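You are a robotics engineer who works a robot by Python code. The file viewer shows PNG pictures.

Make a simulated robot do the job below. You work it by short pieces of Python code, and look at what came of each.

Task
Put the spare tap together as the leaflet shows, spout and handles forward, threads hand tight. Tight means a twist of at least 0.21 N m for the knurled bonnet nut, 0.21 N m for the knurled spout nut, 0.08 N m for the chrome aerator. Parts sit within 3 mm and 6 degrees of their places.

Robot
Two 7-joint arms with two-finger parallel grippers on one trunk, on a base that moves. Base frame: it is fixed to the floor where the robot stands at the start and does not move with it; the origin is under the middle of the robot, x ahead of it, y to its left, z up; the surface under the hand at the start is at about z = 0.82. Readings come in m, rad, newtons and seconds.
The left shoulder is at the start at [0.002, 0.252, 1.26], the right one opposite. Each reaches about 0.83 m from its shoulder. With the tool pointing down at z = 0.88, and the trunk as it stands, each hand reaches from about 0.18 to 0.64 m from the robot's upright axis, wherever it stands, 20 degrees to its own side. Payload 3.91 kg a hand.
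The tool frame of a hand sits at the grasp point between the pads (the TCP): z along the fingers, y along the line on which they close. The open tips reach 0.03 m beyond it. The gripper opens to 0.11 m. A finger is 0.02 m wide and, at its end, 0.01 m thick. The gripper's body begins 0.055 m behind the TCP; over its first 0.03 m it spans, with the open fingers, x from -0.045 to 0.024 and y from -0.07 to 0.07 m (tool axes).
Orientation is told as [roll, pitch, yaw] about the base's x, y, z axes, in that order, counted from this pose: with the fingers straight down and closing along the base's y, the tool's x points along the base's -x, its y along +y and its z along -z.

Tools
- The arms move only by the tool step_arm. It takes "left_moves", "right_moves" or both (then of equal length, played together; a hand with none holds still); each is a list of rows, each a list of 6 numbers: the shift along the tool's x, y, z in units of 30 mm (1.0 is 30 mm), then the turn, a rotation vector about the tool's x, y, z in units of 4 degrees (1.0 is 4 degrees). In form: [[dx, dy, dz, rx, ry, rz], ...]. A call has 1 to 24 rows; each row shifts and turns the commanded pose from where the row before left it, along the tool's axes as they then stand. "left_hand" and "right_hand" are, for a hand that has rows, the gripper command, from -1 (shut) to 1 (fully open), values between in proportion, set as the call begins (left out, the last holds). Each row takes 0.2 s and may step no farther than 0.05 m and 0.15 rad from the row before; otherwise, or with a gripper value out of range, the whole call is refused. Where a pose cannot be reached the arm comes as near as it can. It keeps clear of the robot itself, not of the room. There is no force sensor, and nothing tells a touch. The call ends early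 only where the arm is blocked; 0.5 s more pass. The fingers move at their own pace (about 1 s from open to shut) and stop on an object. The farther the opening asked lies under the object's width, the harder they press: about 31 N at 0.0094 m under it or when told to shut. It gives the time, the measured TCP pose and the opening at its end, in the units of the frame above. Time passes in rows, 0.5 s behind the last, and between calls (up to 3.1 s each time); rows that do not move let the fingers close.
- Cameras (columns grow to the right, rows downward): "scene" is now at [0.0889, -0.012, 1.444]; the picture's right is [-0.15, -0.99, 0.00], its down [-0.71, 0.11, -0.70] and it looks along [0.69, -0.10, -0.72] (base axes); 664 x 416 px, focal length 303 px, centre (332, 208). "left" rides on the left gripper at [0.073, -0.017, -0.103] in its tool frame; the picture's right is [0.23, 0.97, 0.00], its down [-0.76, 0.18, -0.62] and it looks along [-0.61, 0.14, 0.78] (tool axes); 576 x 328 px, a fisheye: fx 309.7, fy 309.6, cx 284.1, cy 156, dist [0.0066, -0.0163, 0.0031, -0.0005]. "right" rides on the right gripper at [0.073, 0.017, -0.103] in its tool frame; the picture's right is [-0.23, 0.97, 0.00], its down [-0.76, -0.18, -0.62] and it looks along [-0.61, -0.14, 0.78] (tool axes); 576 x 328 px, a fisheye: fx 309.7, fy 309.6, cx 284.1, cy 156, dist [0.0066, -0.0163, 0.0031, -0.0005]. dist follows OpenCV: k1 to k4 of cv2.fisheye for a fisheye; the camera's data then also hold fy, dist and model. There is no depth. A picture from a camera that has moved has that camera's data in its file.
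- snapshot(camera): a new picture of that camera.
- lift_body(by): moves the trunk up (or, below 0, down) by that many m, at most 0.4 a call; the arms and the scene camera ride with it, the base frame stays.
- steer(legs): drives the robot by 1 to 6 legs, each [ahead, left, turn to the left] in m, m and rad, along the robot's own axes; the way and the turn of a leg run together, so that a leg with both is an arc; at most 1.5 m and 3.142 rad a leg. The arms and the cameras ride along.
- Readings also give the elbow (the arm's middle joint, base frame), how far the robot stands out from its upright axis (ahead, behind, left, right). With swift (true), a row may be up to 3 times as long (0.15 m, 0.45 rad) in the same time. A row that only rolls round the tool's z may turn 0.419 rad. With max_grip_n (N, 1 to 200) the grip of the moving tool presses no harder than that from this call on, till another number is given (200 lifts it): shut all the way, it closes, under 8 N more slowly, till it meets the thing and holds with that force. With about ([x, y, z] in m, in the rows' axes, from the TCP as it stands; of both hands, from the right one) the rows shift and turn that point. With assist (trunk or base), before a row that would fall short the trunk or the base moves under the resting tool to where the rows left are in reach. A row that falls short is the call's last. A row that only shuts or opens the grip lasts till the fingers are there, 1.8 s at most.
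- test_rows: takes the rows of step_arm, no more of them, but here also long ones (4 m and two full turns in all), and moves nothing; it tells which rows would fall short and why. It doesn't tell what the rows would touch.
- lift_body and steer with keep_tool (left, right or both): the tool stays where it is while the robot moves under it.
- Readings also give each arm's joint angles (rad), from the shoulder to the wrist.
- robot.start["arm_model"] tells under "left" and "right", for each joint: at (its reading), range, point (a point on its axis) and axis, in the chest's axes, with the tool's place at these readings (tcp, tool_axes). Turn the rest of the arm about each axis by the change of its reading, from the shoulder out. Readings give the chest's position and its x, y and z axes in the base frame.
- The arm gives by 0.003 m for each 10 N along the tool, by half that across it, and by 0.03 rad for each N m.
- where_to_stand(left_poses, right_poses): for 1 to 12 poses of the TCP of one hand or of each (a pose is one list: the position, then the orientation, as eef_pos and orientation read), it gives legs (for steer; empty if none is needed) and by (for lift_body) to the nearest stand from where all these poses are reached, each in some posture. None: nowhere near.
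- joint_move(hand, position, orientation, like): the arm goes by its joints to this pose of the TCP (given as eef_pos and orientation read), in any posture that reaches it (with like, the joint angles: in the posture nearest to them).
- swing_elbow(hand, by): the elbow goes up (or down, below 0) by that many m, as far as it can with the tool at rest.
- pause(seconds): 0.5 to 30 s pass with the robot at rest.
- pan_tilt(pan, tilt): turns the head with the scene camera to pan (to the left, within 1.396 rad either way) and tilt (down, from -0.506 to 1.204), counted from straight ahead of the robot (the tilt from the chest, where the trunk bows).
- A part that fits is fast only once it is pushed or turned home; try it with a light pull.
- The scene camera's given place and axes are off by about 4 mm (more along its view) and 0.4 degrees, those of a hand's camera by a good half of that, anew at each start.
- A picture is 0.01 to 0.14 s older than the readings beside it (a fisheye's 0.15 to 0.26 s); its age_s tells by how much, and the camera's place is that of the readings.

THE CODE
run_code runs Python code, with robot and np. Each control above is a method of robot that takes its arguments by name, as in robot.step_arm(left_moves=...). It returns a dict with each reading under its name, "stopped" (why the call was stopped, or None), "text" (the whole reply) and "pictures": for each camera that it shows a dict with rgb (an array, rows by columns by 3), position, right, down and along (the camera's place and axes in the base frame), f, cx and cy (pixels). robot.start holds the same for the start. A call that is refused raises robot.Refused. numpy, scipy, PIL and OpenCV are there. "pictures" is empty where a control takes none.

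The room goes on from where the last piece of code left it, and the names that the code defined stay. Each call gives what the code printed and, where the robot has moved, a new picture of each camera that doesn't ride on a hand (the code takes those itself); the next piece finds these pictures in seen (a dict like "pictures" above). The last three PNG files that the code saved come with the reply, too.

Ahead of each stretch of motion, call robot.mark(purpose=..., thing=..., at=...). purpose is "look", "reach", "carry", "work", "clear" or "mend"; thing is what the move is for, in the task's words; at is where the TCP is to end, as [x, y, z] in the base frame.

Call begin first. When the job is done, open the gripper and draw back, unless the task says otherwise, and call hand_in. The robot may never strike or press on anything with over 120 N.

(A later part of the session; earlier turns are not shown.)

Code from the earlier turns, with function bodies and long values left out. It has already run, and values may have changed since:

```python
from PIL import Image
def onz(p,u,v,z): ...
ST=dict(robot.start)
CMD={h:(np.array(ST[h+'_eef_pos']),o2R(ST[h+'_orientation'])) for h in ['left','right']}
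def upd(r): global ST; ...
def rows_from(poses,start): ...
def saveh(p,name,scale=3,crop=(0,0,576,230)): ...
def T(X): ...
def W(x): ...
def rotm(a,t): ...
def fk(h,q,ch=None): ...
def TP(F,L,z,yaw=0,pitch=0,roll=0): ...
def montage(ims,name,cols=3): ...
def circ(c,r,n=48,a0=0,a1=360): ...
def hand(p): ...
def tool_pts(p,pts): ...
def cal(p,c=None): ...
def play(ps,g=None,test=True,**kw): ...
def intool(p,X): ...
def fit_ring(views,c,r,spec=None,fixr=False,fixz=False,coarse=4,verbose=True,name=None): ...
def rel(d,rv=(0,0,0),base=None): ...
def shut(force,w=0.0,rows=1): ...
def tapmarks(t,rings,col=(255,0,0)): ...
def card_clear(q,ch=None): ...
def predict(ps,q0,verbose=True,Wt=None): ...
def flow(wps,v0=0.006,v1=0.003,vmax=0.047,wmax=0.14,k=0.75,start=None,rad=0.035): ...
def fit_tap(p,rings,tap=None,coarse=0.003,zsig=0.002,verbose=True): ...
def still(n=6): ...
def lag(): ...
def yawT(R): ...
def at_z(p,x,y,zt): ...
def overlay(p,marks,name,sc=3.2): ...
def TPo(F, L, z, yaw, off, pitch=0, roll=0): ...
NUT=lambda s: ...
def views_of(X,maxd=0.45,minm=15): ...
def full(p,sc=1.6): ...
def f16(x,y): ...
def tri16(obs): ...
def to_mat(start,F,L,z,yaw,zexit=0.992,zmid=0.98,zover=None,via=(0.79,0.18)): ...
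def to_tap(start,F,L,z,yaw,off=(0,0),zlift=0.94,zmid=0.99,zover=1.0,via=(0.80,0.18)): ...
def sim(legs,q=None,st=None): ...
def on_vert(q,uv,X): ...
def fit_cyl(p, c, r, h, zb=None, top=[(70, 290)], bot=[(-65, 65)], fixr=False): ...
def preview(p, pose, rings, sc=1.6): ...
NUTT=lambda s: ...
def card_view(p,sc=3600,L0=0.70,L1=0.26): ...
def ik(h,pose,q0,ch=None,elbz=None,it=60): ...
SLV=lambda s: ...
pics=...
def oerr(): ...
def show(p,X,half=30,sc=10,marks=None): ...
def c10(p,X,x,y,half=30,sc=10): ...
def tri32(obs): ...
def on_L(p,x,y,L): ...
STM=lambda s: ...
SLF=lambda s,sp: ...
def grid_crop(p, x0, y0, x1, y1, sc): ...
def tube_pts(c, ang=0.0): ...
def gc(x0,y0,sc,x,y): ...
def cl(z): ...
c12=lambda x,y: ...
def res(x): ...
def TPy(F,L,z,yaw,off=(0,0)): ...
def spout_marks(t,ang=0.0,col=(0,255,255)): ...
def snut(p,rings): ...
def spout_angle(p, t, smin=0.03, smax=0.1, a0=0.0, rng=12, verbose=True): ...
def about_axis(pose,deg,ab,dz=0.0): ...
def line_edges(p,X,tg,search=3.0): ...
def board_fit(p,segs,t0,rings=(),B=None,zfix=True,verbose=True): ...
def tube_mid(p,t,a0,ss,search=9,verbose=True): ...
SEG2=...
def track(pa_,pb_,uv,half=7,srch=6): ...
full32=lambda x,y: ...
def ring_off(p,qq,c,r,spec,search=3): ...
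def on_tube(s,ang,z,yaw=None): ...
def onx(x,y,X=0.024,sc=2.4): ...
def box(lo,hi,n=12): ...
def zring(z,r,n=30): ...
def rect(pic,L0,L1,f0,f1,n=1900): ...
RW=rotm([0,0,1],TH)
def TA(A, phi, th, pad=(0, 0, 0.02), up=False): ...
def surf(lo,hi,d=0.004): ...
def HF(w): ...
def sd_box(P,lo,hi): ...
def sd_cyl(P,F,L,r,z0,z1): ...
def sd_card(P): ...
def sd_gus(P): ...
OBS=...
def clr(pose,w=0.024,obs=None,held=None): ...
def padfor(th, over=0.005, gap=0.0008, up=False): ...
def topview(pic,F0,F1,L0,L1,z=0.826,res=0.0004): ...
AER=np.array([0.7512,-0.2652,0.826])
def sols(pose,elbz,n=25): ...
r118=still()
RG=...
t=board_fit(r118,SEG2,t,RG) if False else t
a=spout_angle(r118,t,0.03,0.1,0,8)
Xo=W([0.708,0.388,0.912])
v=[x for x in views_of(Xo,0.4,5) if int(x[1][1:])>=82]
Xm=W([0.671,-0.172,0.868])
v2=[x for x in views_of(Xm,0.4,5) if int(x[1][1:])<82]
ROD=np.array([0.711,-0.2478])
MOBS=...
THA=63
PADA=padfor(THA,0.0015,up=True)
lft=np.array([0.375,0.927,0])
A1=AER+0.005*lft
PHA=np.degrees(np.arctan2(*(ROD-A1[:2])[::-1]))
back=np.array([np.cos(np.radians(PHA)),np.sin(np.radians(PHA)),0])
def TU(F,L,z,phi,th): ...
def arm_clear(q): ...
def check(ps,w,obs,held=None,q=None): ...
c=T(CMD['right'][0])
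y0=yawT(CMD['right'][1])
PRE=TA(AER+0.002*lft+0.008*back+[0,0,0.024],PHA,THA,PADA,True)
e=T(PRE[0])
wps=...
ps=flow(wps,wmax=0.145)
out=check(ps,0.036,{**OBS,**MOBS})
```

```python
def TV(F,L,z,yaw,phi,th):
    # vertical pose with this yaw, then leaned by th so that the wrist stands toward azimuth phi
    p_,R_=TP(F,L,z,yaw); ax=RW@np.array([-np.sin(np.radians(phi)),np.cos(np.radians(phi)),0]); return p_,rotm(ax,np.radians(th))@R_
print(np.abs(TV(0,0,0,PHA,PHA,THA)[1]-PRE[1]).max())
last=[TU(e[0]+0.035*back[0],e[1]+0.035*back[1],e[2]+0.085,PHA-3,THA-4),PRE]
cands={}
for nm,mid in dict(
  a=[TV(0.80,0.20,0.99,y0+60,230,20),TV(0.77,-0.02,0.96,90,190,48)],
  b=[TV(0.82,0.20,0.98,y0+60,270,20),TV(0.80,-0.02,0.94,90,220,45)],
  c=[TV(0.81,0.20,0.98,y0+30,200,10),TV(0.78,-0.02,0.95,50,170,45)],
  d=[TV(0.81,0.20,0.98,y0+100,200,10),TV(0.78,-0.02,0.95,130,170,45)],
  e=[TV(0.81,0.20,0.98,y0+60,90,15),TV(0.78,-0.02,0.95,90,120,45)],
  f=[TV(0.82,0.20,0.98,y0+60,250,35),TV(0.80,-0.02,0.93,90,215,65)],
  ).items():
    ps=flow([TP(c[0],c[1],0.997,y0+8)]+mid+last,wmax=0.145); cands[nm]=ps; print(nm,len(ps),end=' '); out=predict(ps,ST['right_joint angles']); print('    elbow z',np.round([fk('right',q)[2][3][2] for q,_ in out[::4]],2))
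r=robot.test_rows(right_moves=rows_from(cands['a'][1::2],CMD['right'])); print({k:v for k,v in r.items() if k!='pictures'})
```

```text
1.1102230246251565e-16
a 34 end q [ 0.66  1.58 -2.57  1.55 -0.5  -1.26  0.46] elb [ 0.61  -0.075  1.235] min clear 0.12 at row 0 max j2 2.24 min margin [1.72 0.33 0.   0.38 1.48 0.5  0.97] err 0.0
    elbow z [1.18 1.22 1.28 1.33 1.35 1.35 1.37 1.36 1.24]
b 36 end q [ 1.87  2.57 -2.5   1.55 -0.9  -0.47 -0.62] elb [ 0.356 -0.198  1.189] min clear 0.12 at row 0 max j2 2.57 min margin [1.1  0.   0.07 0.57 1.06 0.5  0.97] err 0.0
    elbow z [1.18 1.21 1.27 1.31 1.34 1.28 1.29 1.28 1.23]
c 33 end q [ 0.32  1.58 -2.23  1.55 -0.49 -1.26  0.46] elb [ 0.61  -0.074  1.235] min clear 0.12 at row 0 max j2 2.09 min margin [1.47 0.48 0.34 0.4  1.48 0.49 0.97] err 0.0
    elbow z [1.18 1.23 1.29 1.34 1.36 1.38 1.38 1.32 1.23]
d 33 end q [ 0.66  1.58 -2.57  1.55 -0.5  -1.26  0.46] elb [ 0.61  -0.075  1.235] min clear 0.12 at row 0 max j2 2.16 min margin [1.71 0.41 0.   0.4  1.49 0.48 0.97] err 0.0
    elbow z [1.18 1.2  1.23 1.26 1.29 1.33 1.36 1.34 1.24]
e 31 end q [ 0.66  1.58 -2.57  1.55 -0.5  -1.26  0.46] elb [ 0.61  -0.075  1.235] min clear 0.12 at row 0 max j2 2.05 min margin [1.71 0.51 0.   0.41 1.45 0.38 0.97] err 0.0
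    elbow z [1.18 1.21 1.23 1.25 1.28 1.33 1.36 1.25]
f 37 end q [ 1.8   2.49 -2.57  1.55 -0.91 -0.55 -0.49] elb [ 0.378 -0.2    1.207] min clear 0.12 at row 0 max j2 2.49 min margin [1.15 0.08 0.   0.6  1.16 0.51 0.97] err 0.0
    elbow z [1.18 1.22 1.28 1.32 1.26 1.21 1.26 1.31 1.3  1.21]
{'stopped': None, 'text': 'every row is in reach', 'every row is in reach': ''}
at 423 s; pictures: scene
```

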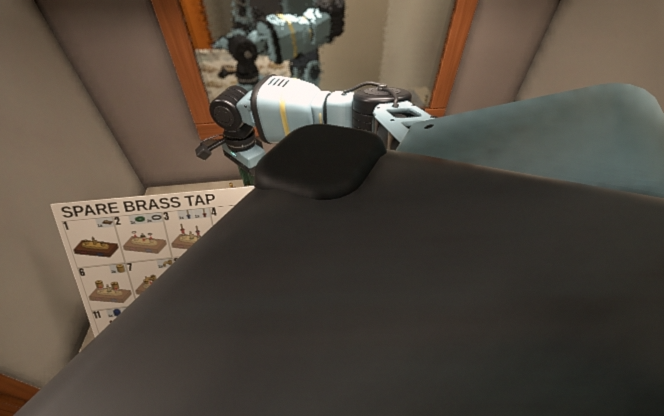

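```python
for k in sorted(pics,key=lambda k:int(k[1:])):
    if int(k[1:])>=44 and int(k[1:])<=104 and 'q' in pics[k]:
        q=pics[k]['q']; t_,R_=hand(pics[k]); print(k,np.round(T(t_),2),round(yawT(R_)),np.round(q,2),np.round(T(fk('right',q)[2][3]),2))
```

```text
r44 [0.82 0.34 0.97] 0 [ 1.16  1.18 -1.14  1.41  1.39 -1.48  1.15] [0.67 0.07 1.19]
r45 [0.82 0.34 0.96] 0 [ 1.14  1.18 -1.14  1.41  1.39 -1.45  1.15] [0.67 0.07 1.19]
r46 [0.82 0.34 0.93] 0 [ 1.09  1.15 -1.15  1.37  1.37 -1.39  1.14] [0.67 0.07 1.18]
r47 [ 0.51 -0.21  0.87] 0 [ 1.16  2.41 -2.48  1.88  1.88 -0.27 -0.02] [ 0.42 -0.18  1.36]
r48 [ 0.51 -0.21  0.86] 0 [ 1.2   2.37 -2.54  1.85  1.87 -0.24  0.01] [ 0.43 -0.19  1.34]
r49 [0.82 0.44 0.97] 0 [ 1.41  0.9  -1.39  1.12  1.44 -1.46  1.17] [0.67 0.17 1.2 ]
r50 [0.82 0.44 0.96] 0 [ 1.39  0.9  -1.39  1.11  1.43 -1.44  1.17] [0.67 0.17 1.2 ]
r51 [0.82 0.44 0.93] 0 [ 1.34  0.88 -1.39  1.08  1.42 -1.39  1.15] [0.67 0.17 1.18]
r52 [ 0.65 -0.02  0.88] 145 [ 1.13  2.09 -2.    2.05  1.37 -0.63 -1.57] [ 0.52 -0.15  1.32]
r53 [0.82 0.34 0.97] -138 [ 1.31  1.2  -1.35  1.41  1.46 -1.41 -2.71] [0.67 0.07 1.21]
r54 [0.82 0.34 0.95] -138 [ 1.28  1.19 -1.36  1.4   1.45 -1.38 -2.72] [0.67 0.07 1.21]
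r55 [0.82 0.34 0.92] -138 [ 1.24  1.16 -1.36  1.34  1.44 -1.32 -2.73] [0.67 0.08 1.2 ]
r56 [0.82 0.33 0.92] 112 [ 1.21  1.16 -1.33  1.35  1.43 -1.33 -0.81] [0.67 0.08 1.19]
r60 [ 0.79 -0.04  0.89] 10 [ 1.01  1.87 -1.76  1.49  1.93 -0.77  0.24] [ 0.58 -0.11  1.3 ]
r61 [ 0.8  -0.05  0.86] 10 [ 1.01  1.78 -1.85  1.4   2.01 -0.69  0.18] [ 0.6  -0.09  1.28]
r62 [0.82 0.44 0.96] 125 [ 1.31  0.88 -1.24  1.11  1.34 -1.5  -1.02] [0.67 0.17 1.18]
r63 [0.82 0.44 0.95] 125 [ 1.31  0.88 -1.27  1.1   1.36 -1.46 -1.03] [0.67 0.17 1.18]
r64 [0.82 0.44 0.92] 125 [ 1.27  0.85 -1.27  1.05  1.35 -1.41 -1.05] [0.66 0.18 1.17]
r65 [0.82 0.44 0.92] -103 [ 1.16  0.83 -1.04  1.06  1.21 -1.49  2.91] [0.66 0.18 1.15]
r66 [0.82 0.44 0.92] -135 [ 1.47  0.87 -1.67  1.06  1.58 -1.27 -2.77] [0.67 0.18 1.21]
r67 [0.82 0.44 0.92] -101 [ 1.49  0.86 -1.74  1.04  1.62 -1.23  2.91] [0.67 0.19 1.21]
r68 [0.82 0.44 0.92] -76 [ 1.49  0.86 -1.74  1.04  1.62 -1.23  2.46] [0.67 0.19 1.21]
r69 [0.82 0.44 0.92] -104 [ 1.48  0.86 -1.71  1.04  1.6  -1.24  2.96] [0.67 0.19 1.21]
r70 [ 0.81 -0.23  0.91] -61 [ 1.9   1.97 -2.28  0.82  1.87 -1.15  0.84] [ 0.54 -0.14  1.22]
r71 [ 0.81 -0.22  0.87] -61 [ 2.14  1.99 -2.47  0.76  1.79 -1.12  0.83] [ 0.55 -0.13  1.19]
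r72 [0.82 0.44 0.96] 30 [ 1.56  0.89 -1.71  1.1   1.61 -1.31  0.65] [0.67 0.18 1.22]
r73 [0.82 0.44 0.94] 30 [ 1.52  0.89 -1.71  1.09  1.6  -1.28  0.65] [0.67 0.18 1.22]
r74 [0.82 0.44 0.91] 30 [ 1.47  0.85 -1.7   1.03  1.6  -1.24  0.62] [0.67 0.19 1.2 ]
r75 [ 0.57 -0.25  0.91] -30 [ 1.23  2.46 -2.29  1.72  2.01 -0.56  0.34] [ 0.4  -0.19  1.35]
r76 [ 0.57 -0.25  0.87] -30 [ 1.31  2.4  -2.4   1.66  1.98 -0.51  0.36] [ 0.41 -0.19  1.33]
r77 [0.82 0.34 0.96] -21 [ 0.78  1.02 -0.53  1.4   1.11 -1.69  1.44] [0.65 0.08 1.13]
r78 [0.82 0.34 0.94] -21 [ 0.75  1.   -0.53  1.38  1.1  -1.65  1.44] [0.65 0.08 1.12]
r79 [0.82 0.34 0.91] -21 [ 0.72  0.98 -0.55  1.33  1.07 -1.59  1.42] [0.64 0.08 1.11]
r80 [ 0.78 -0.17  0.92] 2 [ 1.42  2.05 -2.05  1.3   1.95 -0.93  0.01] [ 0.52 -0.15  1.28]
r81 [ 0.78 -0.17  0.87] 2 [ 1.56  1.96 -2.27  1.18  2.01 -0.85 -0.05] [ 0.54 -0.14  1.25]
r82 [0.82 0.39 0.98] 2 [ 1.35  1.06 -1.33  1.28  1.43 -1.47  1.13] [0.67 0.12 1.2 ]
r83 [0.82 0.39 0.96] 2 [ 1.31  1.05 -1.33  1.27  1.42 -1.42  1.13] [0.67 0.12 1.2 ]
r84 [0.82 0.39 0.92] 2 [ 1.25  1.01 -1.33  1.22  1.4  -1.36  1.11] [0.67 0.13 1.18]
r85 [0.82 0.39 0.92] 2 [ 1.25  1.01 -1.33  1.22  1.4  -1.35  1.11] [0.67 0.13 1.18]
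r86 [0.72 0.1  0.9 ] 110 [ 1.05  1.8  -1.66  1.93  1.44 -0.87 -0.78] [ 0.59 -0.09  1.29]
r87 [0.71 0.1  0.86] 110 [ 1.    1.73 -1.71  1.88  1.39 -0.77 -0.74] [ 0.61 -0.08  1.27]
r88 [0.82 0.39 0.96] -138 [ 1.34  1.05 -1.34  1.27  1.43 -1.44 -2.7 ] [0.67 0.12 1.2 ]
r89 [0.82 0.39 0.95] -138 [ 1.32  1.04 -1.34  1.27  1.42 -1.42 -2.7 ] [0.67 0.12 1.2 ]
r90 [0.82 0.39 0.95] -138 [ 1.31  1.04 -1.34  1.27  1.42 -1.42 -2.7 ] [0.67 0.12 1.2 ]
r91 [0.82 0.39 0.95] -100 [ 1.19  1.02 -1.15  1.26  1.33 -1.48  2.9 ] [0.67 0.12 1.18]
r92 [0.82 0.39 0.95] -138 [ 1.33  1.05 -1.38  1.28  1.43 -1.4  -2.69] [0.67 0.12 1.2 ]
r93 [0.82 0.39 0.95] -101 [ 1.19  1.02 -1.15  1.27  1.33 -1.48  2.92] [0.67 0.12 1.18]
r94 [0.82 0.39 0.95] 22 [ 1.23  1.03 -1.23  1.28  1.36 -1.45  0.79] [0.67 0.12 1.18]
r95 [0.82 0.39 0.95] -101 [ 1.18  1.02 -1.13  1.27  1.32 -1.48  2.92] [0.67 0.12 1.17]
r96 [0.82 0.39 0.95] 112 [ 1.26  1.03 -1.28  1.26  1.4  -1.43 -0.79] [0.67 0.12 1.19]
r97 [0.82 0.39 0.95] -101 [ 1.19  1.02 -1.16  1.26  1.33 -1.48  2.93] [0.67 0.12 1.18]
r98 [0.82 0.39 0.95] 2 [ 1.22  1.03 -1.21  1.26  1.36 -1.46  1.13] [0.67 0.12 1.18]
r99 [0.82 0.39 0.95] -18 [ 1.24  1.04 -1.23  1.28  1.38 -1.44  1.48] [0.67 0.12 1.18]
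r100 [0.82 0.39 0.94] -5 [ 1.22  1.03 -1.23  1.26  1.37 -1.43  1.26] [0.67 0.12 1.18]
r101 [0.82 0.39 0.94] 1 [ 1.22  1.03 -1.23  1.26  1.37 -1.43  1.16] [0.67 0.12 1.18]
r102 [0.82 0.39 0.95] 46 [ 1.25  1.04 -1.26  1.27  1.39 -1.44  0.36] [0.67 0.12 1.19]
r103 [0.82 0.39 0.94] -2 [ 1.22  1.02 -1.23  1.25  1.36 -1.43  1.2 ] [0.67 0.12 1.18]
r104 [0.82 0.39 0.94] 3 [ 1.21  1.02 -1.23  1.26  1.36 -1.43  1.12] [0.67 0.12 1.18]
at 423 s; pictures: none, as the robot has not moved
```

```python
HIGH=TU(e[0]+0.03*back[0],e[1]+0.03*back[1],e[2]+0.085,PHA,THA-2); print(T(HIGH[0]), T(PRE[0]))
def jcheck(qa,qb,w,obs,n=30,verbose=True):
    Q=[qa+(qb-qa)*f for f in np.linspace(0,1,n)]; ps=[fk('right',q)[:2] for q in Q]; C=[clr(x,w,obs) for x in ps]; A=np.array([arm_clear(q) for q in Q])
    X=np.array([x[0] for x in ps]); d=(X[-1]-X[0])/np.linalg.norm(X[-1]-X[0]); dev=np.linalg.norm(np.cross(X-X[0],d),axis=1).max()
    print({k:(min(c[k] for c in C),int(np.argmin([c[k] for c in C]))) for k in obs},'arm',A.min(0),'dev',round(dev,3),'zmin',X[:,2].min().round(3))
    if verbose:
        for q,x in list(zip(Q,ps))[::4]: print('  ',np.round(T(x[0]),3),'tilt',round(np.degrees(np.arccos(-x[1][2,2]))),np.round(T(fk('right',q)[2][3]),2))
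ALL={k:v for k,v in {**OBS,**MOBS}.items() if k in('card','tube','tap','walls','rod','parts')}
for ez in (1.08,1.13):
    qb,err=ik('right',HIGH,[-0.9,0.35,0.9,1.6,-0.3,-0.35,-1.6],elbz=ez); print('goal',np.round(qb,2),err)
    o=predict(flow([PRE,TA(A1,PHA,THA,PADA,True)],start=HIGH),qb)
    for wp in ([TP(c[0],c[1],1.0,y0+8)],[TP(c[0],c[1],0.997,y0+8),TP(0.795,0.22,1.0,y0+50)]):
        ps=flow(wp); qa=predict(ps,ST['right_joint angles'])[-1][0]; jcheck(qa,qb,0.036,ALL)
```

```text
[ 0.6958 -0.2463  0.9583] [ 0.7245 -0.255   0.8733]
goal [-0.9   0.1   1.28  1.86  0.68 -0.49 -2.8 ] 4.274321744079522e-06
end q [-0.71  0.21  1.12  1.46  0.63 -0.21 -2.89] elb [ 0.294 -0.114  1.035] min clear 0.446 at row 6 max j2 0.21 min margin [0.27 0.5  1.29 0.68 2.19 1.53 0.11] err 0.0
end q [ 1.29  1.05 -1.17  1.31  1.37 -1.57  1.93] elb [0.673 0.116 1.197] min clear 0.12 at row 0 max j2 1.05 min margin [1.68 1.43 1.38 1.2  1.49 0.44 0.97] err 0.0
{'card': (0.0071, 6), 'tube': (-0.0089, 13), 'tap': (-0.0255, 18), 'walls': (0.0721, 0), 'rod': (0.0135, 28), 'parts': (-0.014, 25)} arm [-0.033  0.874  0.135] dev 0.182 zmin 0.804
code234:8: RuntimeWarning: invalid value encountered in arccos
  for q,x in list(zip(Q,ps))[::4]: print('  ',np.round(T(x[0]),3),'tilt',round(np.degrees(np.arccos(-x[1][2,2]))),np.round(T(fk('right',q)[2][3]),2))
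Traceback (most recent call last):
  File "code234", line 14, in <module>
    ps=flow(wp); qa=predict(ps,ST['right_joint angles'])[-1][0]; jcheck(qa,qb,0.036,ALL)
                                                                 ~~~~~~^^^^^^^^^^^^^^^^^
  File "code234", line 8, in jcheck
    for q,x in list(zip(Q,ps))[::4]: print('  ',np.round(T(x[0]),3),'tilt',round(np.degrees(np.arccos(-x[1][2,2]))),np.round(T(fk('right',q)[2][3]),2))
                                                                           ~~~~~^^^^^^^^^^^^^^^^^^^^^^^^^^^^^^^^^^^
ValueError: cannot convert float NaN to integer
at 423 s; pictures: none, as the robot has not moved
```

```python
def swing_sim(q,by,n=20):
    pose=fk('right',q)[:2]; z0=fk('right',q)[2][3][2]
    for z in np.linspace(z0,z0+by,n+1)[1:]: q,err=ik('right',pose,q,elbz=z,it=20)
    return q
for M,by in ((TP(0.795,0.16,0.99,y0+55),-0.16),(TP(0.795,0.16,0.99,y0+55),-0.20),(TP(0.795,0.16,0.99,y0+55),-0.24),(TP(0.79,0.10,0.985,y0+65),-0.2),(TP(0.79,0.10,0.985,y0+65),-0.26)):
    ps1=flow([TP(c[0],c[1],0.997,y0+8),M]); qa=predict(ps1,ST['right_joint angles'],False)[-1][0]; qs=swing_sim(qa,by)
    print('---',len(ps1),by,np.round(qs,2),np.round(T(fk('right',qa)[2][3]),2),np.round(T(fk('right',qs)[2][3]),2),arm_clear(qs))
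    ps2=flow([TV(0.76,-0.05,0.985,90,165,32)]+last,start=M,wmax=0.145); out=check(ps2,0.036,ALL,q=qs); print(len(ps2),'elbow z',np.round([fk('right',q)[2][3][2] for q,_ in out[::3]],2))
```

```text
--- 11 -0.16 [ 2.88  2.04 -2.57  1.77  1.17 -1.76  0.83] [ 0.61 -0.07  1.28] [ 0.58 -0.07  1.13] (0.135, 1.067, 0.249)
end q [ 1.87  2.57 -2.5   1.55 -0.9  -0.47 -0.62] elb [ 0.356 -0.198  1.189] min clear 0.2 at row 2 max j2 2.57 min margin [0.25 0.   0.   0.39 1.56 0.31 1.94] err 0.0
{'card': (0.0873, 0), 'tube': (0.1986, 0), 'tap': (0.1402, 0), 'walls': (0.0914, 25), 'rod': (0.0094, 20), 'parts': (0.0309, 25)}
arm: card 0.137 lowest 0.936 wall 0.116 max dq [0.17 0.06 0.08 0.16 0.26 0.12 0.15]
26 elbow z [1.17 1.16 1.15 1.15 1.18 1.21 1.28 1.27 1.19]
--- 11 -0.2 [ 2.97  2.12 -2.57  1.78  1.09 -1.84  0.79] [ 0.61 -0.07  1.28] [ 0.57 -0.06  1.1 ] (0.13, 1.04, 0.26)
end q [ 1.87  2.57 -2.5   1.55 -0.9  -0.47 -0.62] elb [ 0.356 -0.198  1.189] min clear 0.199 at row 1 max j2 2.57 min margin [0.   0.   0.   0.39 1.71 0.14 1.94] err 0.0085
{'card': (0.0873, 0), 'tube': (0.1986, 0), 'tap': (0.1402, 0), 'walls': (0.0914, 25), 'rod': (0.0094, 20), 'parts': (0.0309, 25)}
arm: card 0.13 lowest 0.936 wall 0.116 max dq [0.19 0.11 0.08 0.16 0.26 0.12 0.15]
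26 elbow z [1.1  1.14 1.13 1.14 1.16 1.21 1.28 1.27 1.19]
--- 11 -0.24 [ 2.97  2.13 -2.57  1.79  1.07 -1.84  0.79] [ 0.61 -0.07  1.28] [ 0.57 -0.06  1.1 ] (0.127, 1.037, 0.261)
end q [ 1.87  2.57 -2.5   1.55 -0.9  -0.47 -0.62] elb [ 0.356 -0.198  1.189] min clear 0.199 at row 1 max j2 2.57 min margin [0.   0.   0.   0.39 1.71 0.14 1.94] err 0.0085
{'card': (0.0873, 0), 'tube': (0.1986, 0), 'tap': (0.1402, 0), 'walls': (0.0914, 25), 'rod': (0.0094, 20), 'parts': (0.0309, 25)}
arm: card 0.13 lowest 0.936 wall 0.116 max dq [0.19 0.11 0.08 0.16 0.26 0.12 0.15]
26 elbow z [1.1  1.14 1.13 1.14 1.16 1.21 1.28 1.27 1.19]
--- 13 -0.2 [ 2.8   2.15 -2.39  1.76  1.09 -1.85  0.5 ] [ 0.59 -0.1   1.3 ] [ 0.55 -0.08  1.1 ] (0.164, 1.042, 0.238)
end q [ 1.87  2.57 -2.5   1.55 -0.9  -0.47 -0.62] elb [ 0.356 -0.198  1.189] min clear 0.231 at row 0 max j2 2.57 min margin [0.17 0.   0.07 0.39 1.78 0.15 1.94] err 0.0
{'card': (0.1526, 0), 'tube': (0.2506, 0), 'tap': (0.1838, 0), 'walls': (0.0914, 24), 'rod': (0.0093, 19), 'parts': (0.0309, 24)}
arm: card 0.164 lowest 0.936 wall 0.116 max dq [0.17 0.05 0.08 0.16 0.25 0.14 0.14]
25 elbow z [1.1  1.11 1.12 1.13 1.16 1.24 1.29 1.22 1.19]
--- 13 -0.26 [ 2.97  2.27 -2.37  1.78  0.93 -2.01  0.4 ] [ 0.59 -0.1   1.3 ] [ 0.54 -0.06  1.06] (0.157, 1.0, 0.266)
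end q [ 1.87  2.57 -2.5   1.55 -0.9  -0.47 -0.62] elb [ 0.356 -0.198  1.189] min clear 0.226 at row 0 max j2 2.57 min margin [0.   0.   0.07 0.39 1.93 0.02 1.94] err 0.0
{'card': (0.1526, 0), 'tube': (0.2506, 0), 'tap': (0.1838, 0), 'walls': (0.0914, 24), 'rod': (0.0093, 19), 'parts': (0.0309, 24)}
arm: card 0.157 lowest 0.936 wall 0.116 max dq [0.17 0.05 0.08 0.16 0.25 0.15 0.14]
25 elbow z [1.07 1.08 1.09 1.1  1.14 1.24 1.29 1.22 1.19]
at 423 s; pictures: none, as the robot has not moved
```

```python
for M,by in ((TP(c[0],c[1],1.0,y0+8),-0.10),(TP(0.815,0.31,0.995,y0+25),-0.14),(TP(0.815,0.31,0.995,y0+25),-0.18),(TP(0.815,0.28,0.995,y0+30),-0.18),(TP(0.815,0.28,0.995,y0+30),-0.22)):
    ps1=flow([TP(c[0],c[1],0.997,y0+8),M]); qa=predict(ps1,ST['right_joint angles'],False)[-1][0]; qs=swing_sim(qa,by)
    print('---',len(ps1),by,np.round(qs,2),np.round(T(fk('right',qa)[2][3]),2),np.round(T(fk('right',qs)[2][3]),2),arm_clear(qs),card_clear(qs)[0])
    ps2=flow([TV(0.80,0.15,0.985,y0+75,200,8),TV(0.76,-0.05,0.985,90,170,34)]+last,start=M,wmax=0.145); out=check(ps2,0.036,ALL,q=qs); print(len(ps2),'elbow z',np.round([fk('right',q)[2][3][2] for q,_ in out[::3]],2))
```

```text
--- 5 -0.1 [ 0.87  0.75 -0.27  1.31  0.8  -1.95  1.73] [0.67 0.12 1.2 ] [0.64 0.16 1.1 ] (0.018, 1.036, 0.474) 0.068
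end q [-0.92  0.27  1.    1.55  0.01 -0.2  -2.06] elb [ 0.286 -0.151  1.086] min clear 0.07 at row 0 max j2 1.19 min margin [0.   0.64 1.43 0.39 1.73 0.06 0.95] err 0.0
{'card': (0.0418, 6), 'tube': (0.0499, 0), 'tap': (0.0275, 3), 'walls': (0.0727, 0), 'rod': (0.0093, 26), 'parts': (0.0309, 31)}
arm: card 0.021 lowest 0.916 wall 0.125 max dq [0.23 0.08 0.19 0.16 0.11 0.15 0.19]
32 elbow z [1.1  1.1  1.13 1.13 1.12 1.13 1.15 1.16 1.16 1.14 1.09]
--- 8 -0.14 [ 0.61  0.82 -0.01  1.5   0.8  -2.01  1.36] [0.66 0.04 1.21] [0.62 0.1  1.07] (0.041, 1.011, 0.415) 0.1
end q [-0.92  0.27  1.    1.55  0.01 -0.2  -2.06] elb [ 0.286 -0.151  1.086] min clear 0.102 at row 0 max j2 1.01 min margin [0.   0.64 1.43 0.39 1.89 0.   0.95] err 0.0
{'card': (0.047, 4), 'tube': (0.0756, 0), 'tap': (0.0263, 0), 'walls': (0.0816, 0), 'rod': (0.0092, 24), 'parts': (0.0309, 29)}
arm: card 0.042 lowest 0.916 wall 0.125 max dq [0.15 0.06 0.12 0.16 0.11 0.15 0.17]
30 elbow z [1.07 1.08 1.09 1.1  1.1  1.12 1.16 1.16 1.15 1.09]
--- 8 -0.18 [ 0.59  0.8   0.04  1.52  0.76 -2.01  1.34] [0.66 0.04 1.21] [0.62 0.1  1.07] (0.036, 1.003, 0.418) 0.095
end q [-0.92  0.27  1.    1.55  0.01 -0.2  -2.06] elb [ 0.286 -0.151  1.086] min clear 0.101 at row 0 max j2 1.01 min margin [0.   0.64 1.43 0.39 1.89 0.   0.95] err 0.0
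{'card': (0.047, 4), 'tube': (0.0756, 0), 'tap': (0.0263, 0), 'walls': (0.0816, 0), 'rod': (0.0092, 24), 'parts': (0.0309, 29)}
arm: card 0.042 lowest 0.916 wall 0.125 max dq [0.15 0.06 0.12 0.16 0.11 0.15 0.17]
30 elbow z [1.07 1.08 1.09 1.1  1.1  1.12 1.16 1.16 1.15 1.09]
--- 8 -0.18 [ 0.5   0.84  0.11  1.56  0.81 -2.01  1.24] [0.66 0.02 1.22] [0.61 0.07 1.07] (0.053, 1.005, 0.392) 0.116
end q [-0.92  0.27  1.    1.55  0.01 -0.2  -2.06] elb [ 0.286 -0.151  1.086] min clear 0.12 at row 0 max j2 0.99 min margin [0.   0.64 1.43 0.39 1.91 0.   0.95] err 0.0
{'card': (0.051, 3), 'tube': (0.0952, 0), 'tap': (0.0374, 0), 'walls': (0.0846, 0), 'rod': (0.0095, 24), 'parts': (0.0309, 28)}
arm: card 0.057 lowest 0.916 wall 0.125 max dq [0.14 0.06 0.11 0.17 0.11 0.15 0.16]
29 elbow z [1.07 1.08 1.09 1.09 1.1  1.13 1.16 1.16 1.14 1.09]
--- 8 -0.22 [ 0.48  0.81  0.14  1.58  0.77 -2.01  1.22] [0.66 0.02 1.22] [0.61 0.08 1.06] (0.049, 0.997, 0.395) 0.112
end q [-0.92  0.27  1.    1.55  0.01 -0.2  -2.06] elb [ 0.286 -0.151  1.086] min clear 0.12 at row 0 max j2 0.99 min margin [0.   0.64 1.43 0.39 1.91 0.   0.95] err 0.0
{'card': (0.051, 3), 'tube': (0.0952, 0), 'tap': (0.0374, 0), 'walls': (0.0846, 0), 'rod': (0.0095, 24), 'parts': (0.0309, 28)}
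arm: card 0.057 lowest 0.916 wall 0.125 max dq [0.14 0.06 0.11 0.17 0.11 0.15 0.16]
29 elbow z [1.07 1.08 1.09 1.09 1.1  1.13 1.16 1.16 1.14 1.09]
at 423 s; pictures: none, as the robot has not moved
```

```python
M=TP(0.815,0.275,0.995,y0+30)
robot.mark(purpose='clear',thing='knurled spout nut',at=[float(x) for x in M[0]])
ps1=[CMD['right']]+flow([TP(c[0],c[1],0.999,y0+6),M],v1=0.008)
check(ps1,0.036,ALL)
r=play(ps1,0.036)
robot.mark(purpose='reach',thing='chrome aerator',at=[float(x) for x in TA(A1,PHA,THA,PADA,True)[0]])
r=upd(robot.swing_elbow(hand='right',by=-0.12)); print(r['stopped'],np.round(r['right_joint angles'],2),np.round(T(r['right_elbow']),3),oerr())
ps2=flow([TV(0.80,0.15,0.985,y0+75,200,8),TV(0.76,-0.05,0.98,90,170,34)]+last,wmax=0.145); out=check(ps2,0.036,ALL); print(len(ps2),'elbow z',np.round([fk('right',q)[2][3][2] for q,_ in out[::3]],2))
```

```text
end q [ 1.17  1.38 -1.17  1.56  1.48 -1.45  1.49] elb [0.657 0.013 1.224] min clear 0.116 at row 0 max j2 1.38 min margin [1.71 1.19 1.38 0.96 1.39 0.47 0.95] err 0.0
{'card': (0.0701, 7), 'tube': (0.0075, 0), 'tap': (0.0031, 0), 'walls': (0.0714, 0), 'rod': (0.4892, 7), 'parts': (0.2792, 7)}
arm: card 0.059 lowest 1.079 wall 0.328 max dq [0.03 0.1  0.01 0.09 0.03 0.04 0.15]
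t 425.8 T [0.8146 0.2733 0.9976] w 0.0356 q [ 1.14  1.38 -1.14  1.57  1.47 -1.46  1.5 ] elbT [0.658 0.011 1.226]
None [ 0.48  1.01 -0.05  1.57  1.02 -1.89  1.35] [0.626 0.042 1.103] (array([-0.002 ,  0.004 , -0.0021]), array([-0.0028,  0.004 , -0.0026]), array([-0.0006, -0.0016,  0.0022]), array([-0.0024, -0.0009,  0.0016]))
end q [-0.92  0.27  1.    1.55  0.01 -0.2  -2.05] elb [ 0.286 -0.151  1.086] min clear 0.141 at row 0 max j2 1.15 min margin [0.   0.64 1.44 0.4  1.75 0.13 0.95] err 0.0
{'card': (0.0518, 3), 'tube': (0.099, 0), 'tap': (0.0411, 0), 'walls': (0.0846, 0), 'rod': (0.0088, 23), 'parts': (0.0309, 28)}
arm: card 0.076 lowest 0.916 wall 0.125 max dq [0.18 0.06 0.15 0.17 0.11 0.15 0.17]
29 elbow z [1.11 1.12 1.12 1.12 1.12 1.15 1.16 1.16 1.14 1.09]
at 428 s; pictures: scene
```

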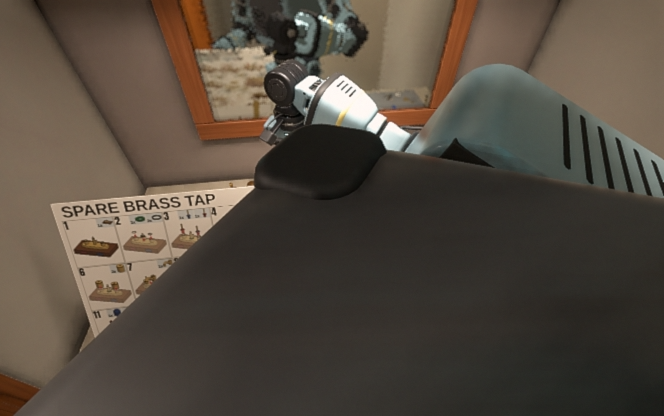

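```python
PRE1=TA(AER+0.002*lft+0.018*back+[0,0,0.06],PHA,THA,PADA,True); e1=T(PRE1[0])
ps2=flow([TV(0.80,0.15,0.985,y0+75,200,8),TV(0.76,-0.05,0.98,92,170,35),TU(e1[0]+0.012*back[0],e1[1]+0.012*back[1]+0.003,e1[2]+0.052,PHA-4,THA-3),PRE1],wmax=0.149,v0=0.02,v1=0.008)
out=check(ps2,0.05,ALL); print(len(ps2))
rw=np.array(rows_from(ps2,CMD['right'])); print(np.linalg.norm(rw[:,:3],axis=1).max()*0.03,np.radians(np.linalg.norm(rw[:,3:],axis=1).max()*4))
print(robot.test_rows(right_moves=rows_from(ps2[::-2][::-1],CMD['right']))['text'])
```

```text
end q [-1.02  0.25  1.02  1.68  0.04 -0.26 -2.  ] elb [ 0.271 -0.164  1.115] min clear 0.145 at row 0 max j2 1.15 min margin [0.   0.65 1.45 0.39 1.75 0.14 1.  ] err 0.0
{'card': (0.0516, 2), 'tube': (0.0995, 0), 'tap': (0.0414, 0), 'walls': (0.0878, 0), 'rod': (0.0161, 21), 'parts': (0.0576, 25)}
arm: card 0.08 lowest 0.951 wall 0.125 max dq [0.18 0.06 0.15 0.11 0.11 0.16 0.18]
26
0.02681666116425261 0.14424361066685457
every row is in reach
at 428 s; pictures: scene
```

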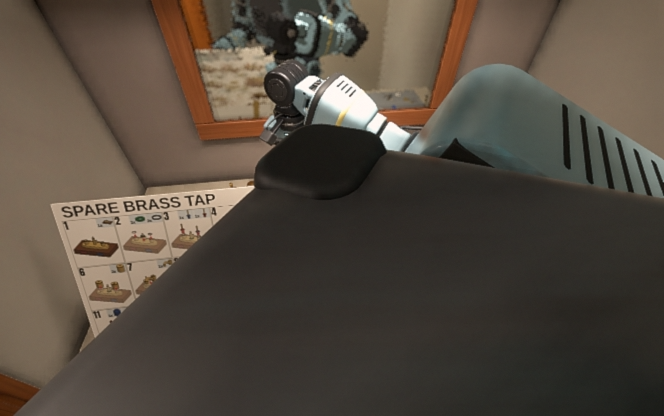

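```python
PRE1=TA(AER+0.002*lft+0.018*back+[0,0,0.06],PHA-5,THA-6,PADA,True); e1=T(PRE1[0])
ps2=flow([TV(0.80,0.15,0.985,y0+75,190,10),TV(0.76,-0.05,0.98,88,165,35),TU(e1[0]+0.012*back[0],e1[1]+0.012*back[1]+0.004,e1[2]+0.05,PHA-14,THA-11),PRE1],wmax=0.1495,v0=0.03,v1=0.012)
out=check(ps2,0.05,ALL); print(len(ps2))
if len(ps2)<=24:
    r=play(ps2,0.05)
    r119=still(); pics['r119']=r119; print(oerr()); saveh(r119,'a.png',2.4,(0,0,576,260))
```

```text
end q [-1.08  0.31  1.01  1.73  0.18 -0.43 -2.01] elb [ 0.285 -0.175  1.133] min clear 0.147 at row 0 max j2 1.15 min margin [0.   0.71 1.44 0.4  1.77 0.16 0.99] err 0.0
{'card': (0.0481, 2), 'tube': (0.1032, 0), 'tap': (0.0457, 0), 'walls': (0.0904, 0), 'rod': (0.0124, 20), 'parts': (0.0615, 23)}
arm: card 0.082 lowest 0.97 wall 0.13 max dq [0.18 0.06 0.16 0.09 0.08 0.15 0.18]
24
t 433.3 T [ 0.7163 -0.2528  0.9113] w 0.0495 q [-0.92  0.22  1.13  1.73  0.41 -0.49 -2.44] elbT [ 0.272 -0.148  1.09 ]
(array([ 0.0022, -0.0018, -0.0021]), array([-0.0005,  0.0005, -0.0008]), array([-0.0017, -0.0013,  0.    ]), array([-0.0019, -0.0005, -0.0001]))
at 434 s; pictures: scene, a.png
```

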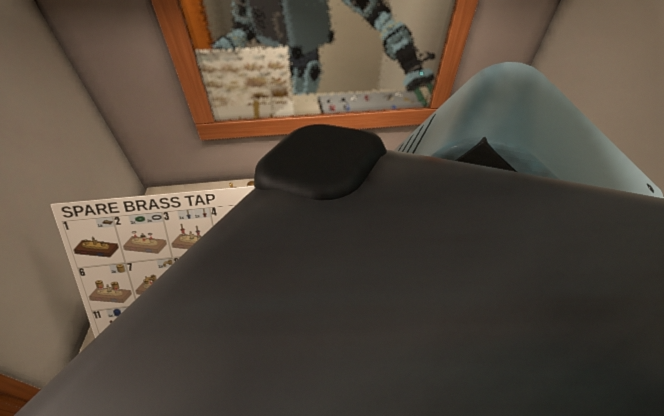

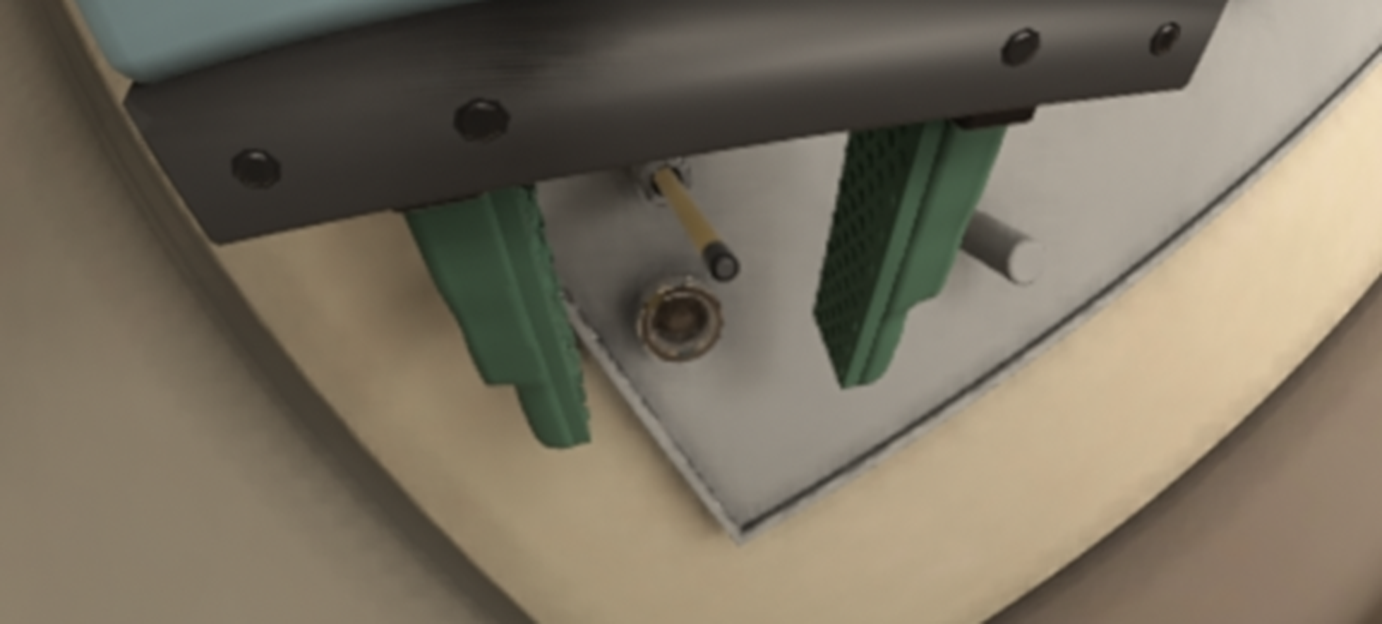

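```python
p=r119; q=cal(p)
def h24(x,y): return 575-((x+0.5)/2.4-0.5), 259-((y+0.5)/2.4-0.5)
c0=onz(q,*h24(680,319),0.8385); print(T(c0))
ca,ra=fit_ring([p],c0,0.012,None,fixz=True,coarse=2)
print('rod top',T(onz(q,*h24(724,263),0.915)),'holder',T(onz(q,*h24(664,178),0.848)))
print('hand',T(hand(p)[0]),'cmd',T(CMD['right'][0]))
mk=[(circ(ca,ra,40),(0,255,255)),(circ(ca,0.009,30),(0,255,0)),(np.array([W([F,-0.287,0.83]) for F in np.arange(0.70,0.8,0.003)]),(255,0,0)),(circ(W([*ROD,0.848]),0.0063,24),(255,255,0)),(np.array([W([*ROD,z]) for z in np.arange(0.848,0.916,0.003)]),(255,0,255))]
Image.fromarray(show(p,W([0.74,-0.262,0.84]),60,9,mk)).save('b.png')
```

```text
[ 0.7527 -0.2648  0.8385]
ring T [ 0.7546 -0.265   0.8385] r 0.01153 rms [(0.28, 56)]
rod top [ 0.7131 -0.2483  0.915 ] holder [ 0.7132 -0.2489  0.848 ]
hand [ 0.7176 -0.2524  0.9107] cmd [ 0.7179 -0.2514  0.9114]
at 434 s; pictures: b.png
```

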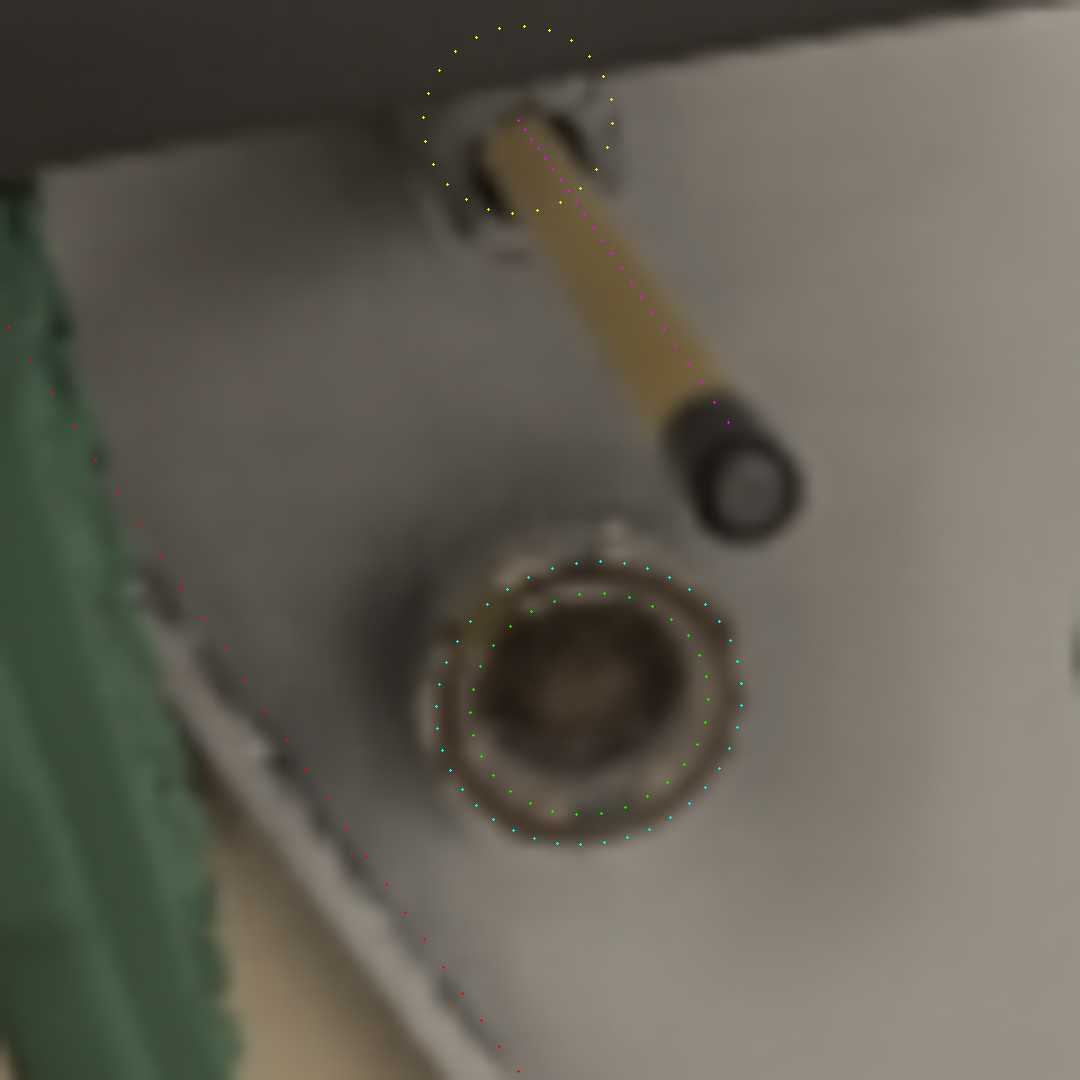

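```python
AER=np.array([0.7543,-0.2652,0.826]); ROD=np.array([0.7132,-0.2486])
A1=AER+0.0035*lft; PHA=np.degrees(np.arctan2(*(ROD-A1[:2])[::-1])); print(PHA)
back=np.array([np.cos(np.radians(PHA)),np.sin(np.radians(PHA)),0]); lft=np.array([back[1],-back[0],0]); print(lft)
P2=TA(AER+0.0015*lft+[0,0,0.010],PHA,THA,PADA,True)
ps=flow([TA(AER+0.002*lft+0.006*back+[0,0,0.03],PHA,THA-1,PADA,True),P2],v0=0.008,v1=0.003); ps+=[ps[-1]]
out=check(ps,0.034,{k:MOBS[k] for k in('rod','holder','parts','rim','mat')})
r=play(ps,0.034)
r120=still(); pics['r120']=r120; print(oerr()); saveh(r120,'a.png',2.4,(0,0,576,260))
```

```text
162.5210264057181
[0.3004 0.9538 0.    ]
end q [-0.79  0.25  1.07  1.48  0.34 -0.2  -2.5 ] elb [ 0.295 -0.132  1.055] min clear 0.456 at row 4 max j2 0.25 min margin [0.25 0.62 1.44 0.82 2.46 1.56 0.5 ] err 0.0
{'rod': (0.0126, 4), 'holder': (0.0133, 4), 'parts': (0.0235, 4), 'rim': (0.0068, 4), 'mat': (0.0108, 4)}
arm: card 0.39 lowest 0.899 wall 0.128 max dq [0.04 0.01 0.03 0.09 0.02 0.12 0.03]
t 435.4 T [ 0.7336 -0.2588  0.8601] w 0.0335 q [-0.8   0.25  1.06  1.48  0.32 -0.2  -2.48] elbT [ 0.296 -0.132  1.057]
(array([ 0.0008, -0.0006, -0.0009]), array([-0.0005, -0.0034, -0.0013]), array([-0.002 , -0.0008,  0.001 ]), array([-0.0024,  0.0004, -0.0006]))
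at 436 s; pictures: scene, a.png
```

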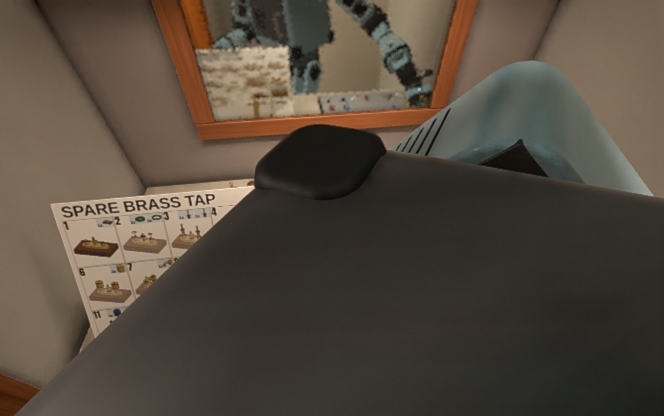

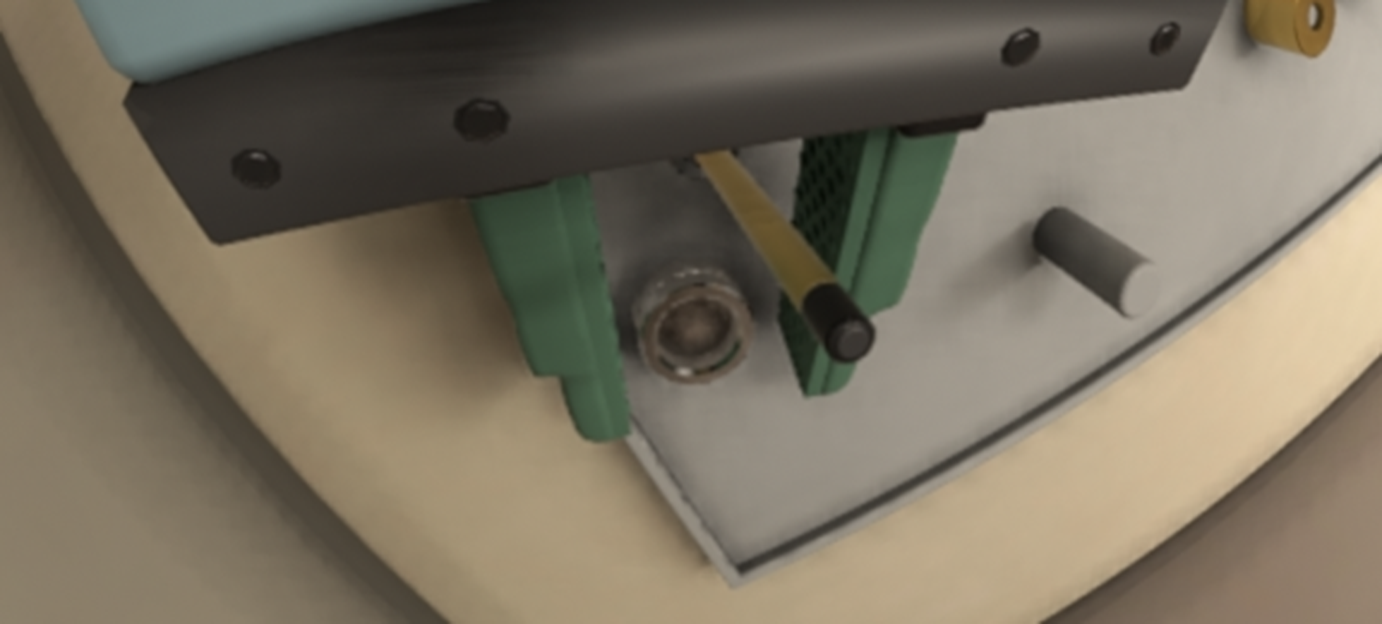

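```python
p=r120; q=cal(p)
c0=onz(q,*h24(695,333),0.8385); print(T(c0))
cb,rb=fit_ring([p],c0,0.0116,None,fixz=True,coarse=2)
c2,r2=fit_ring([r119,r120],cb,0.0116,None,coarse=2)
print('in tool',intool(p,cb),' bottom',intool(p,cb-[0,0,0.0125]),'want',PADA)
print('hand',T(hand(p)[0]),'cmd',T(CMD['right'][0]))
print('rod top',T(onz(q,*h24(851,339),0.915)), intool(p,onz(q,*h24(851,339),0.915)))
fing=lambda w,s:tool_pts(p,box([-0.01,s*w/2,0.0],[0.01,s*(w/2+0.01),0.03],10))
mk=[(circ(cb,rb,40),(0,255,255)),(circ(cb-[0,0,0.0125],0.012,30),(255,0,0)),(np.array([W([F,-0.2895,0.83]) for F in np.arange(0.70,0.8,0.003)]),(255,0,0)),(fing(0.0335,1),(255,255,0)),(fing(0.0335,-1),(255,255,0))]
Image.fromarray(show(p,cb,62,9,mk)).save('b.png')
```

```text
[ 0.7534 -0.2648  0.8385]
ring T [ 0.7546 -0.2646  0.8385] r 0.01171 rms [(0.47, 42)]
ring T [ 0.7544 -0.2649  0.8387] r 0.01158 rms [(0.32, 56), (0.51, 43)]
in tool [-0.0078  0.0004  0.0279]  bottom [-0.0189  0.0004  0.0337] want [-0.0114  0.      0.029 ]
hand [ 0.7344 -0.2579  0.8582] cmd [ 0.735  -0.2576  0.8593]
rod top [ 0.7138 -0.2481  0.915 ] [ 0.0402 -0.0031 -0.046 ]
at 436 s; pictures: b.png
```

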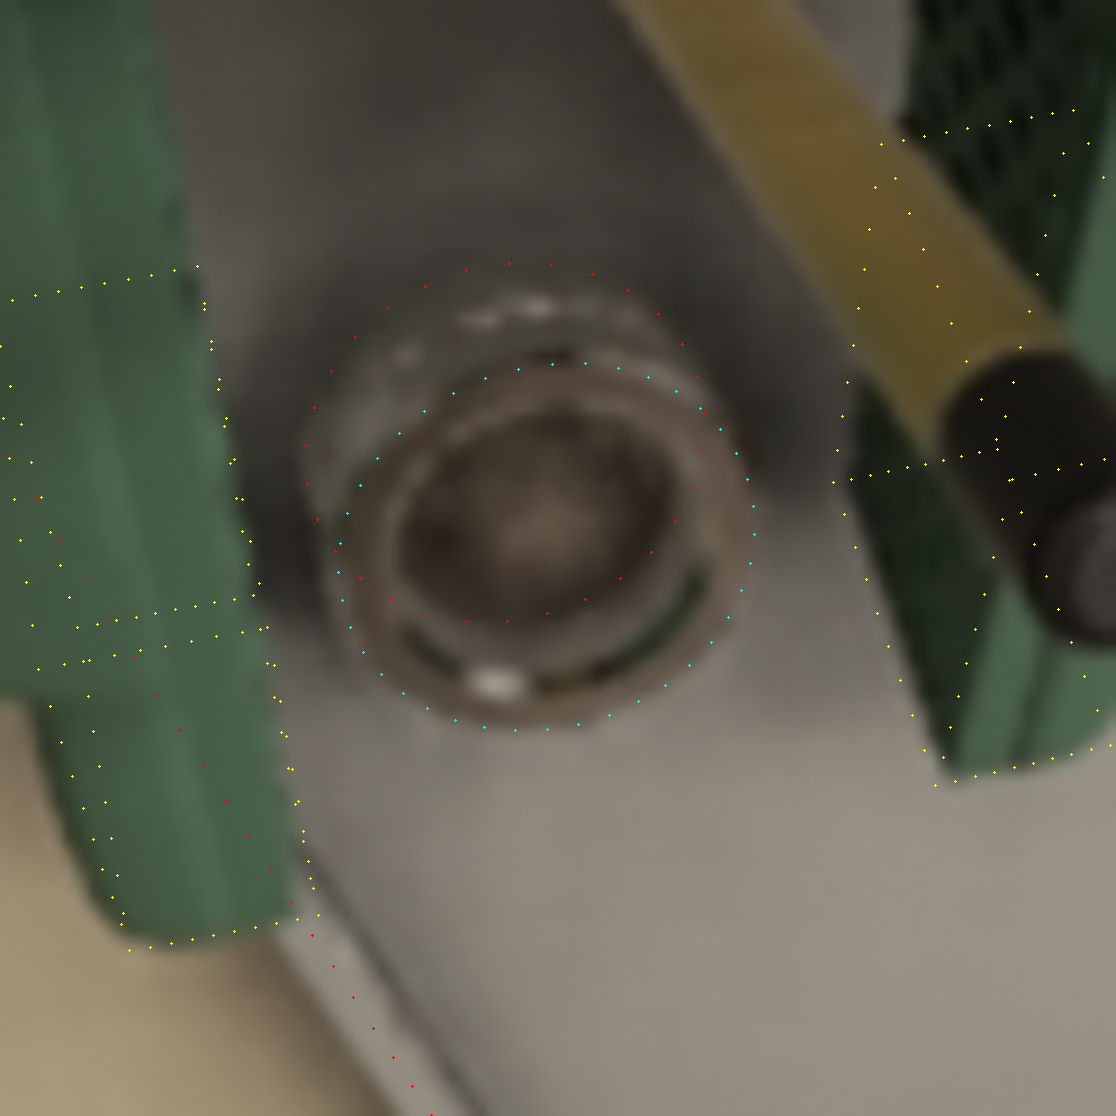

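```python
d=intool(p,cb-[0,0,0.0125])-PADA; d[1]=0.0004-0.002; print(d)
ps=[rel(d*f) for f in(0.35,0.7,0.92,1.0)]
print(clr(ps[-1],0.0295,MOBS))
r=play(ps,0.0295); print(oerr(),lag())
if not r['stopped']:
    r=shut(15.0); r121=still(); pics['r121']=r121; print(oerr(),lag(),ST['right_width'])
    p=r121; q=cal(p); cc,rc=fit_ring([p],cb+0.002*(RW@lft),0.0116,None,fixz=True,coarse=3); print('in tool',intool(p,cc),'hand',T(hand(p)[0]))
    Image.fromarray(show(p,cc,62,9,[(circ(cc,rc,40),(0,255,255))])).save('b.png')
```

```text
[-0.0075 -0.0016  0.0046]
{'rod': 0.0121, 'holder': 0.0086, 'parts': 0.016, 'rim': 0.0002, 'mat': 0.002, 'walls': 0.0907}
t 436.8 T [ 0.7371 -0.2569  0.8509] w 0.0295 q [-0.78  0.25  1.05  1.46  0.31 -0.19 -2.48] elbT [ 0.299 -0.127  1.052]
(array([ 0.0026, -0.0006, -0.0019]), array([-0.0026, -0.0033, -0.0006]), array([ 0.0009, -0.0007,  0.0004]), array([-0.002 , -0.0003,  0.0005])) 0.0004556679202084579
t 437.7 T [ 0.737  -0.257   0.8509] w 0.0231 q [-0.78  0.25  1.05  1.46  0.31 -0.19 -2.48] elbT [ 0.299 -0.127  1.052]
(array([ 0.0026, -0.0006, -0.0019]), array([-0.0028, -0.0031, -0.0026]), array([ 0.0008, -0.0007,  0.0004]), array([-0.0021, -0.0003,  0.0006])) 0.000475252508766677 0.023
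ring T [ 0.7559 -0.2625  0.8385] r 0.01205 rms [(0.47, 49)]
in tool [-0.0022 -0.0003  0.024 ] hand [ 0.7364 -0.2566  0.8514]
at 438 s; pictures: scene, b.png
```

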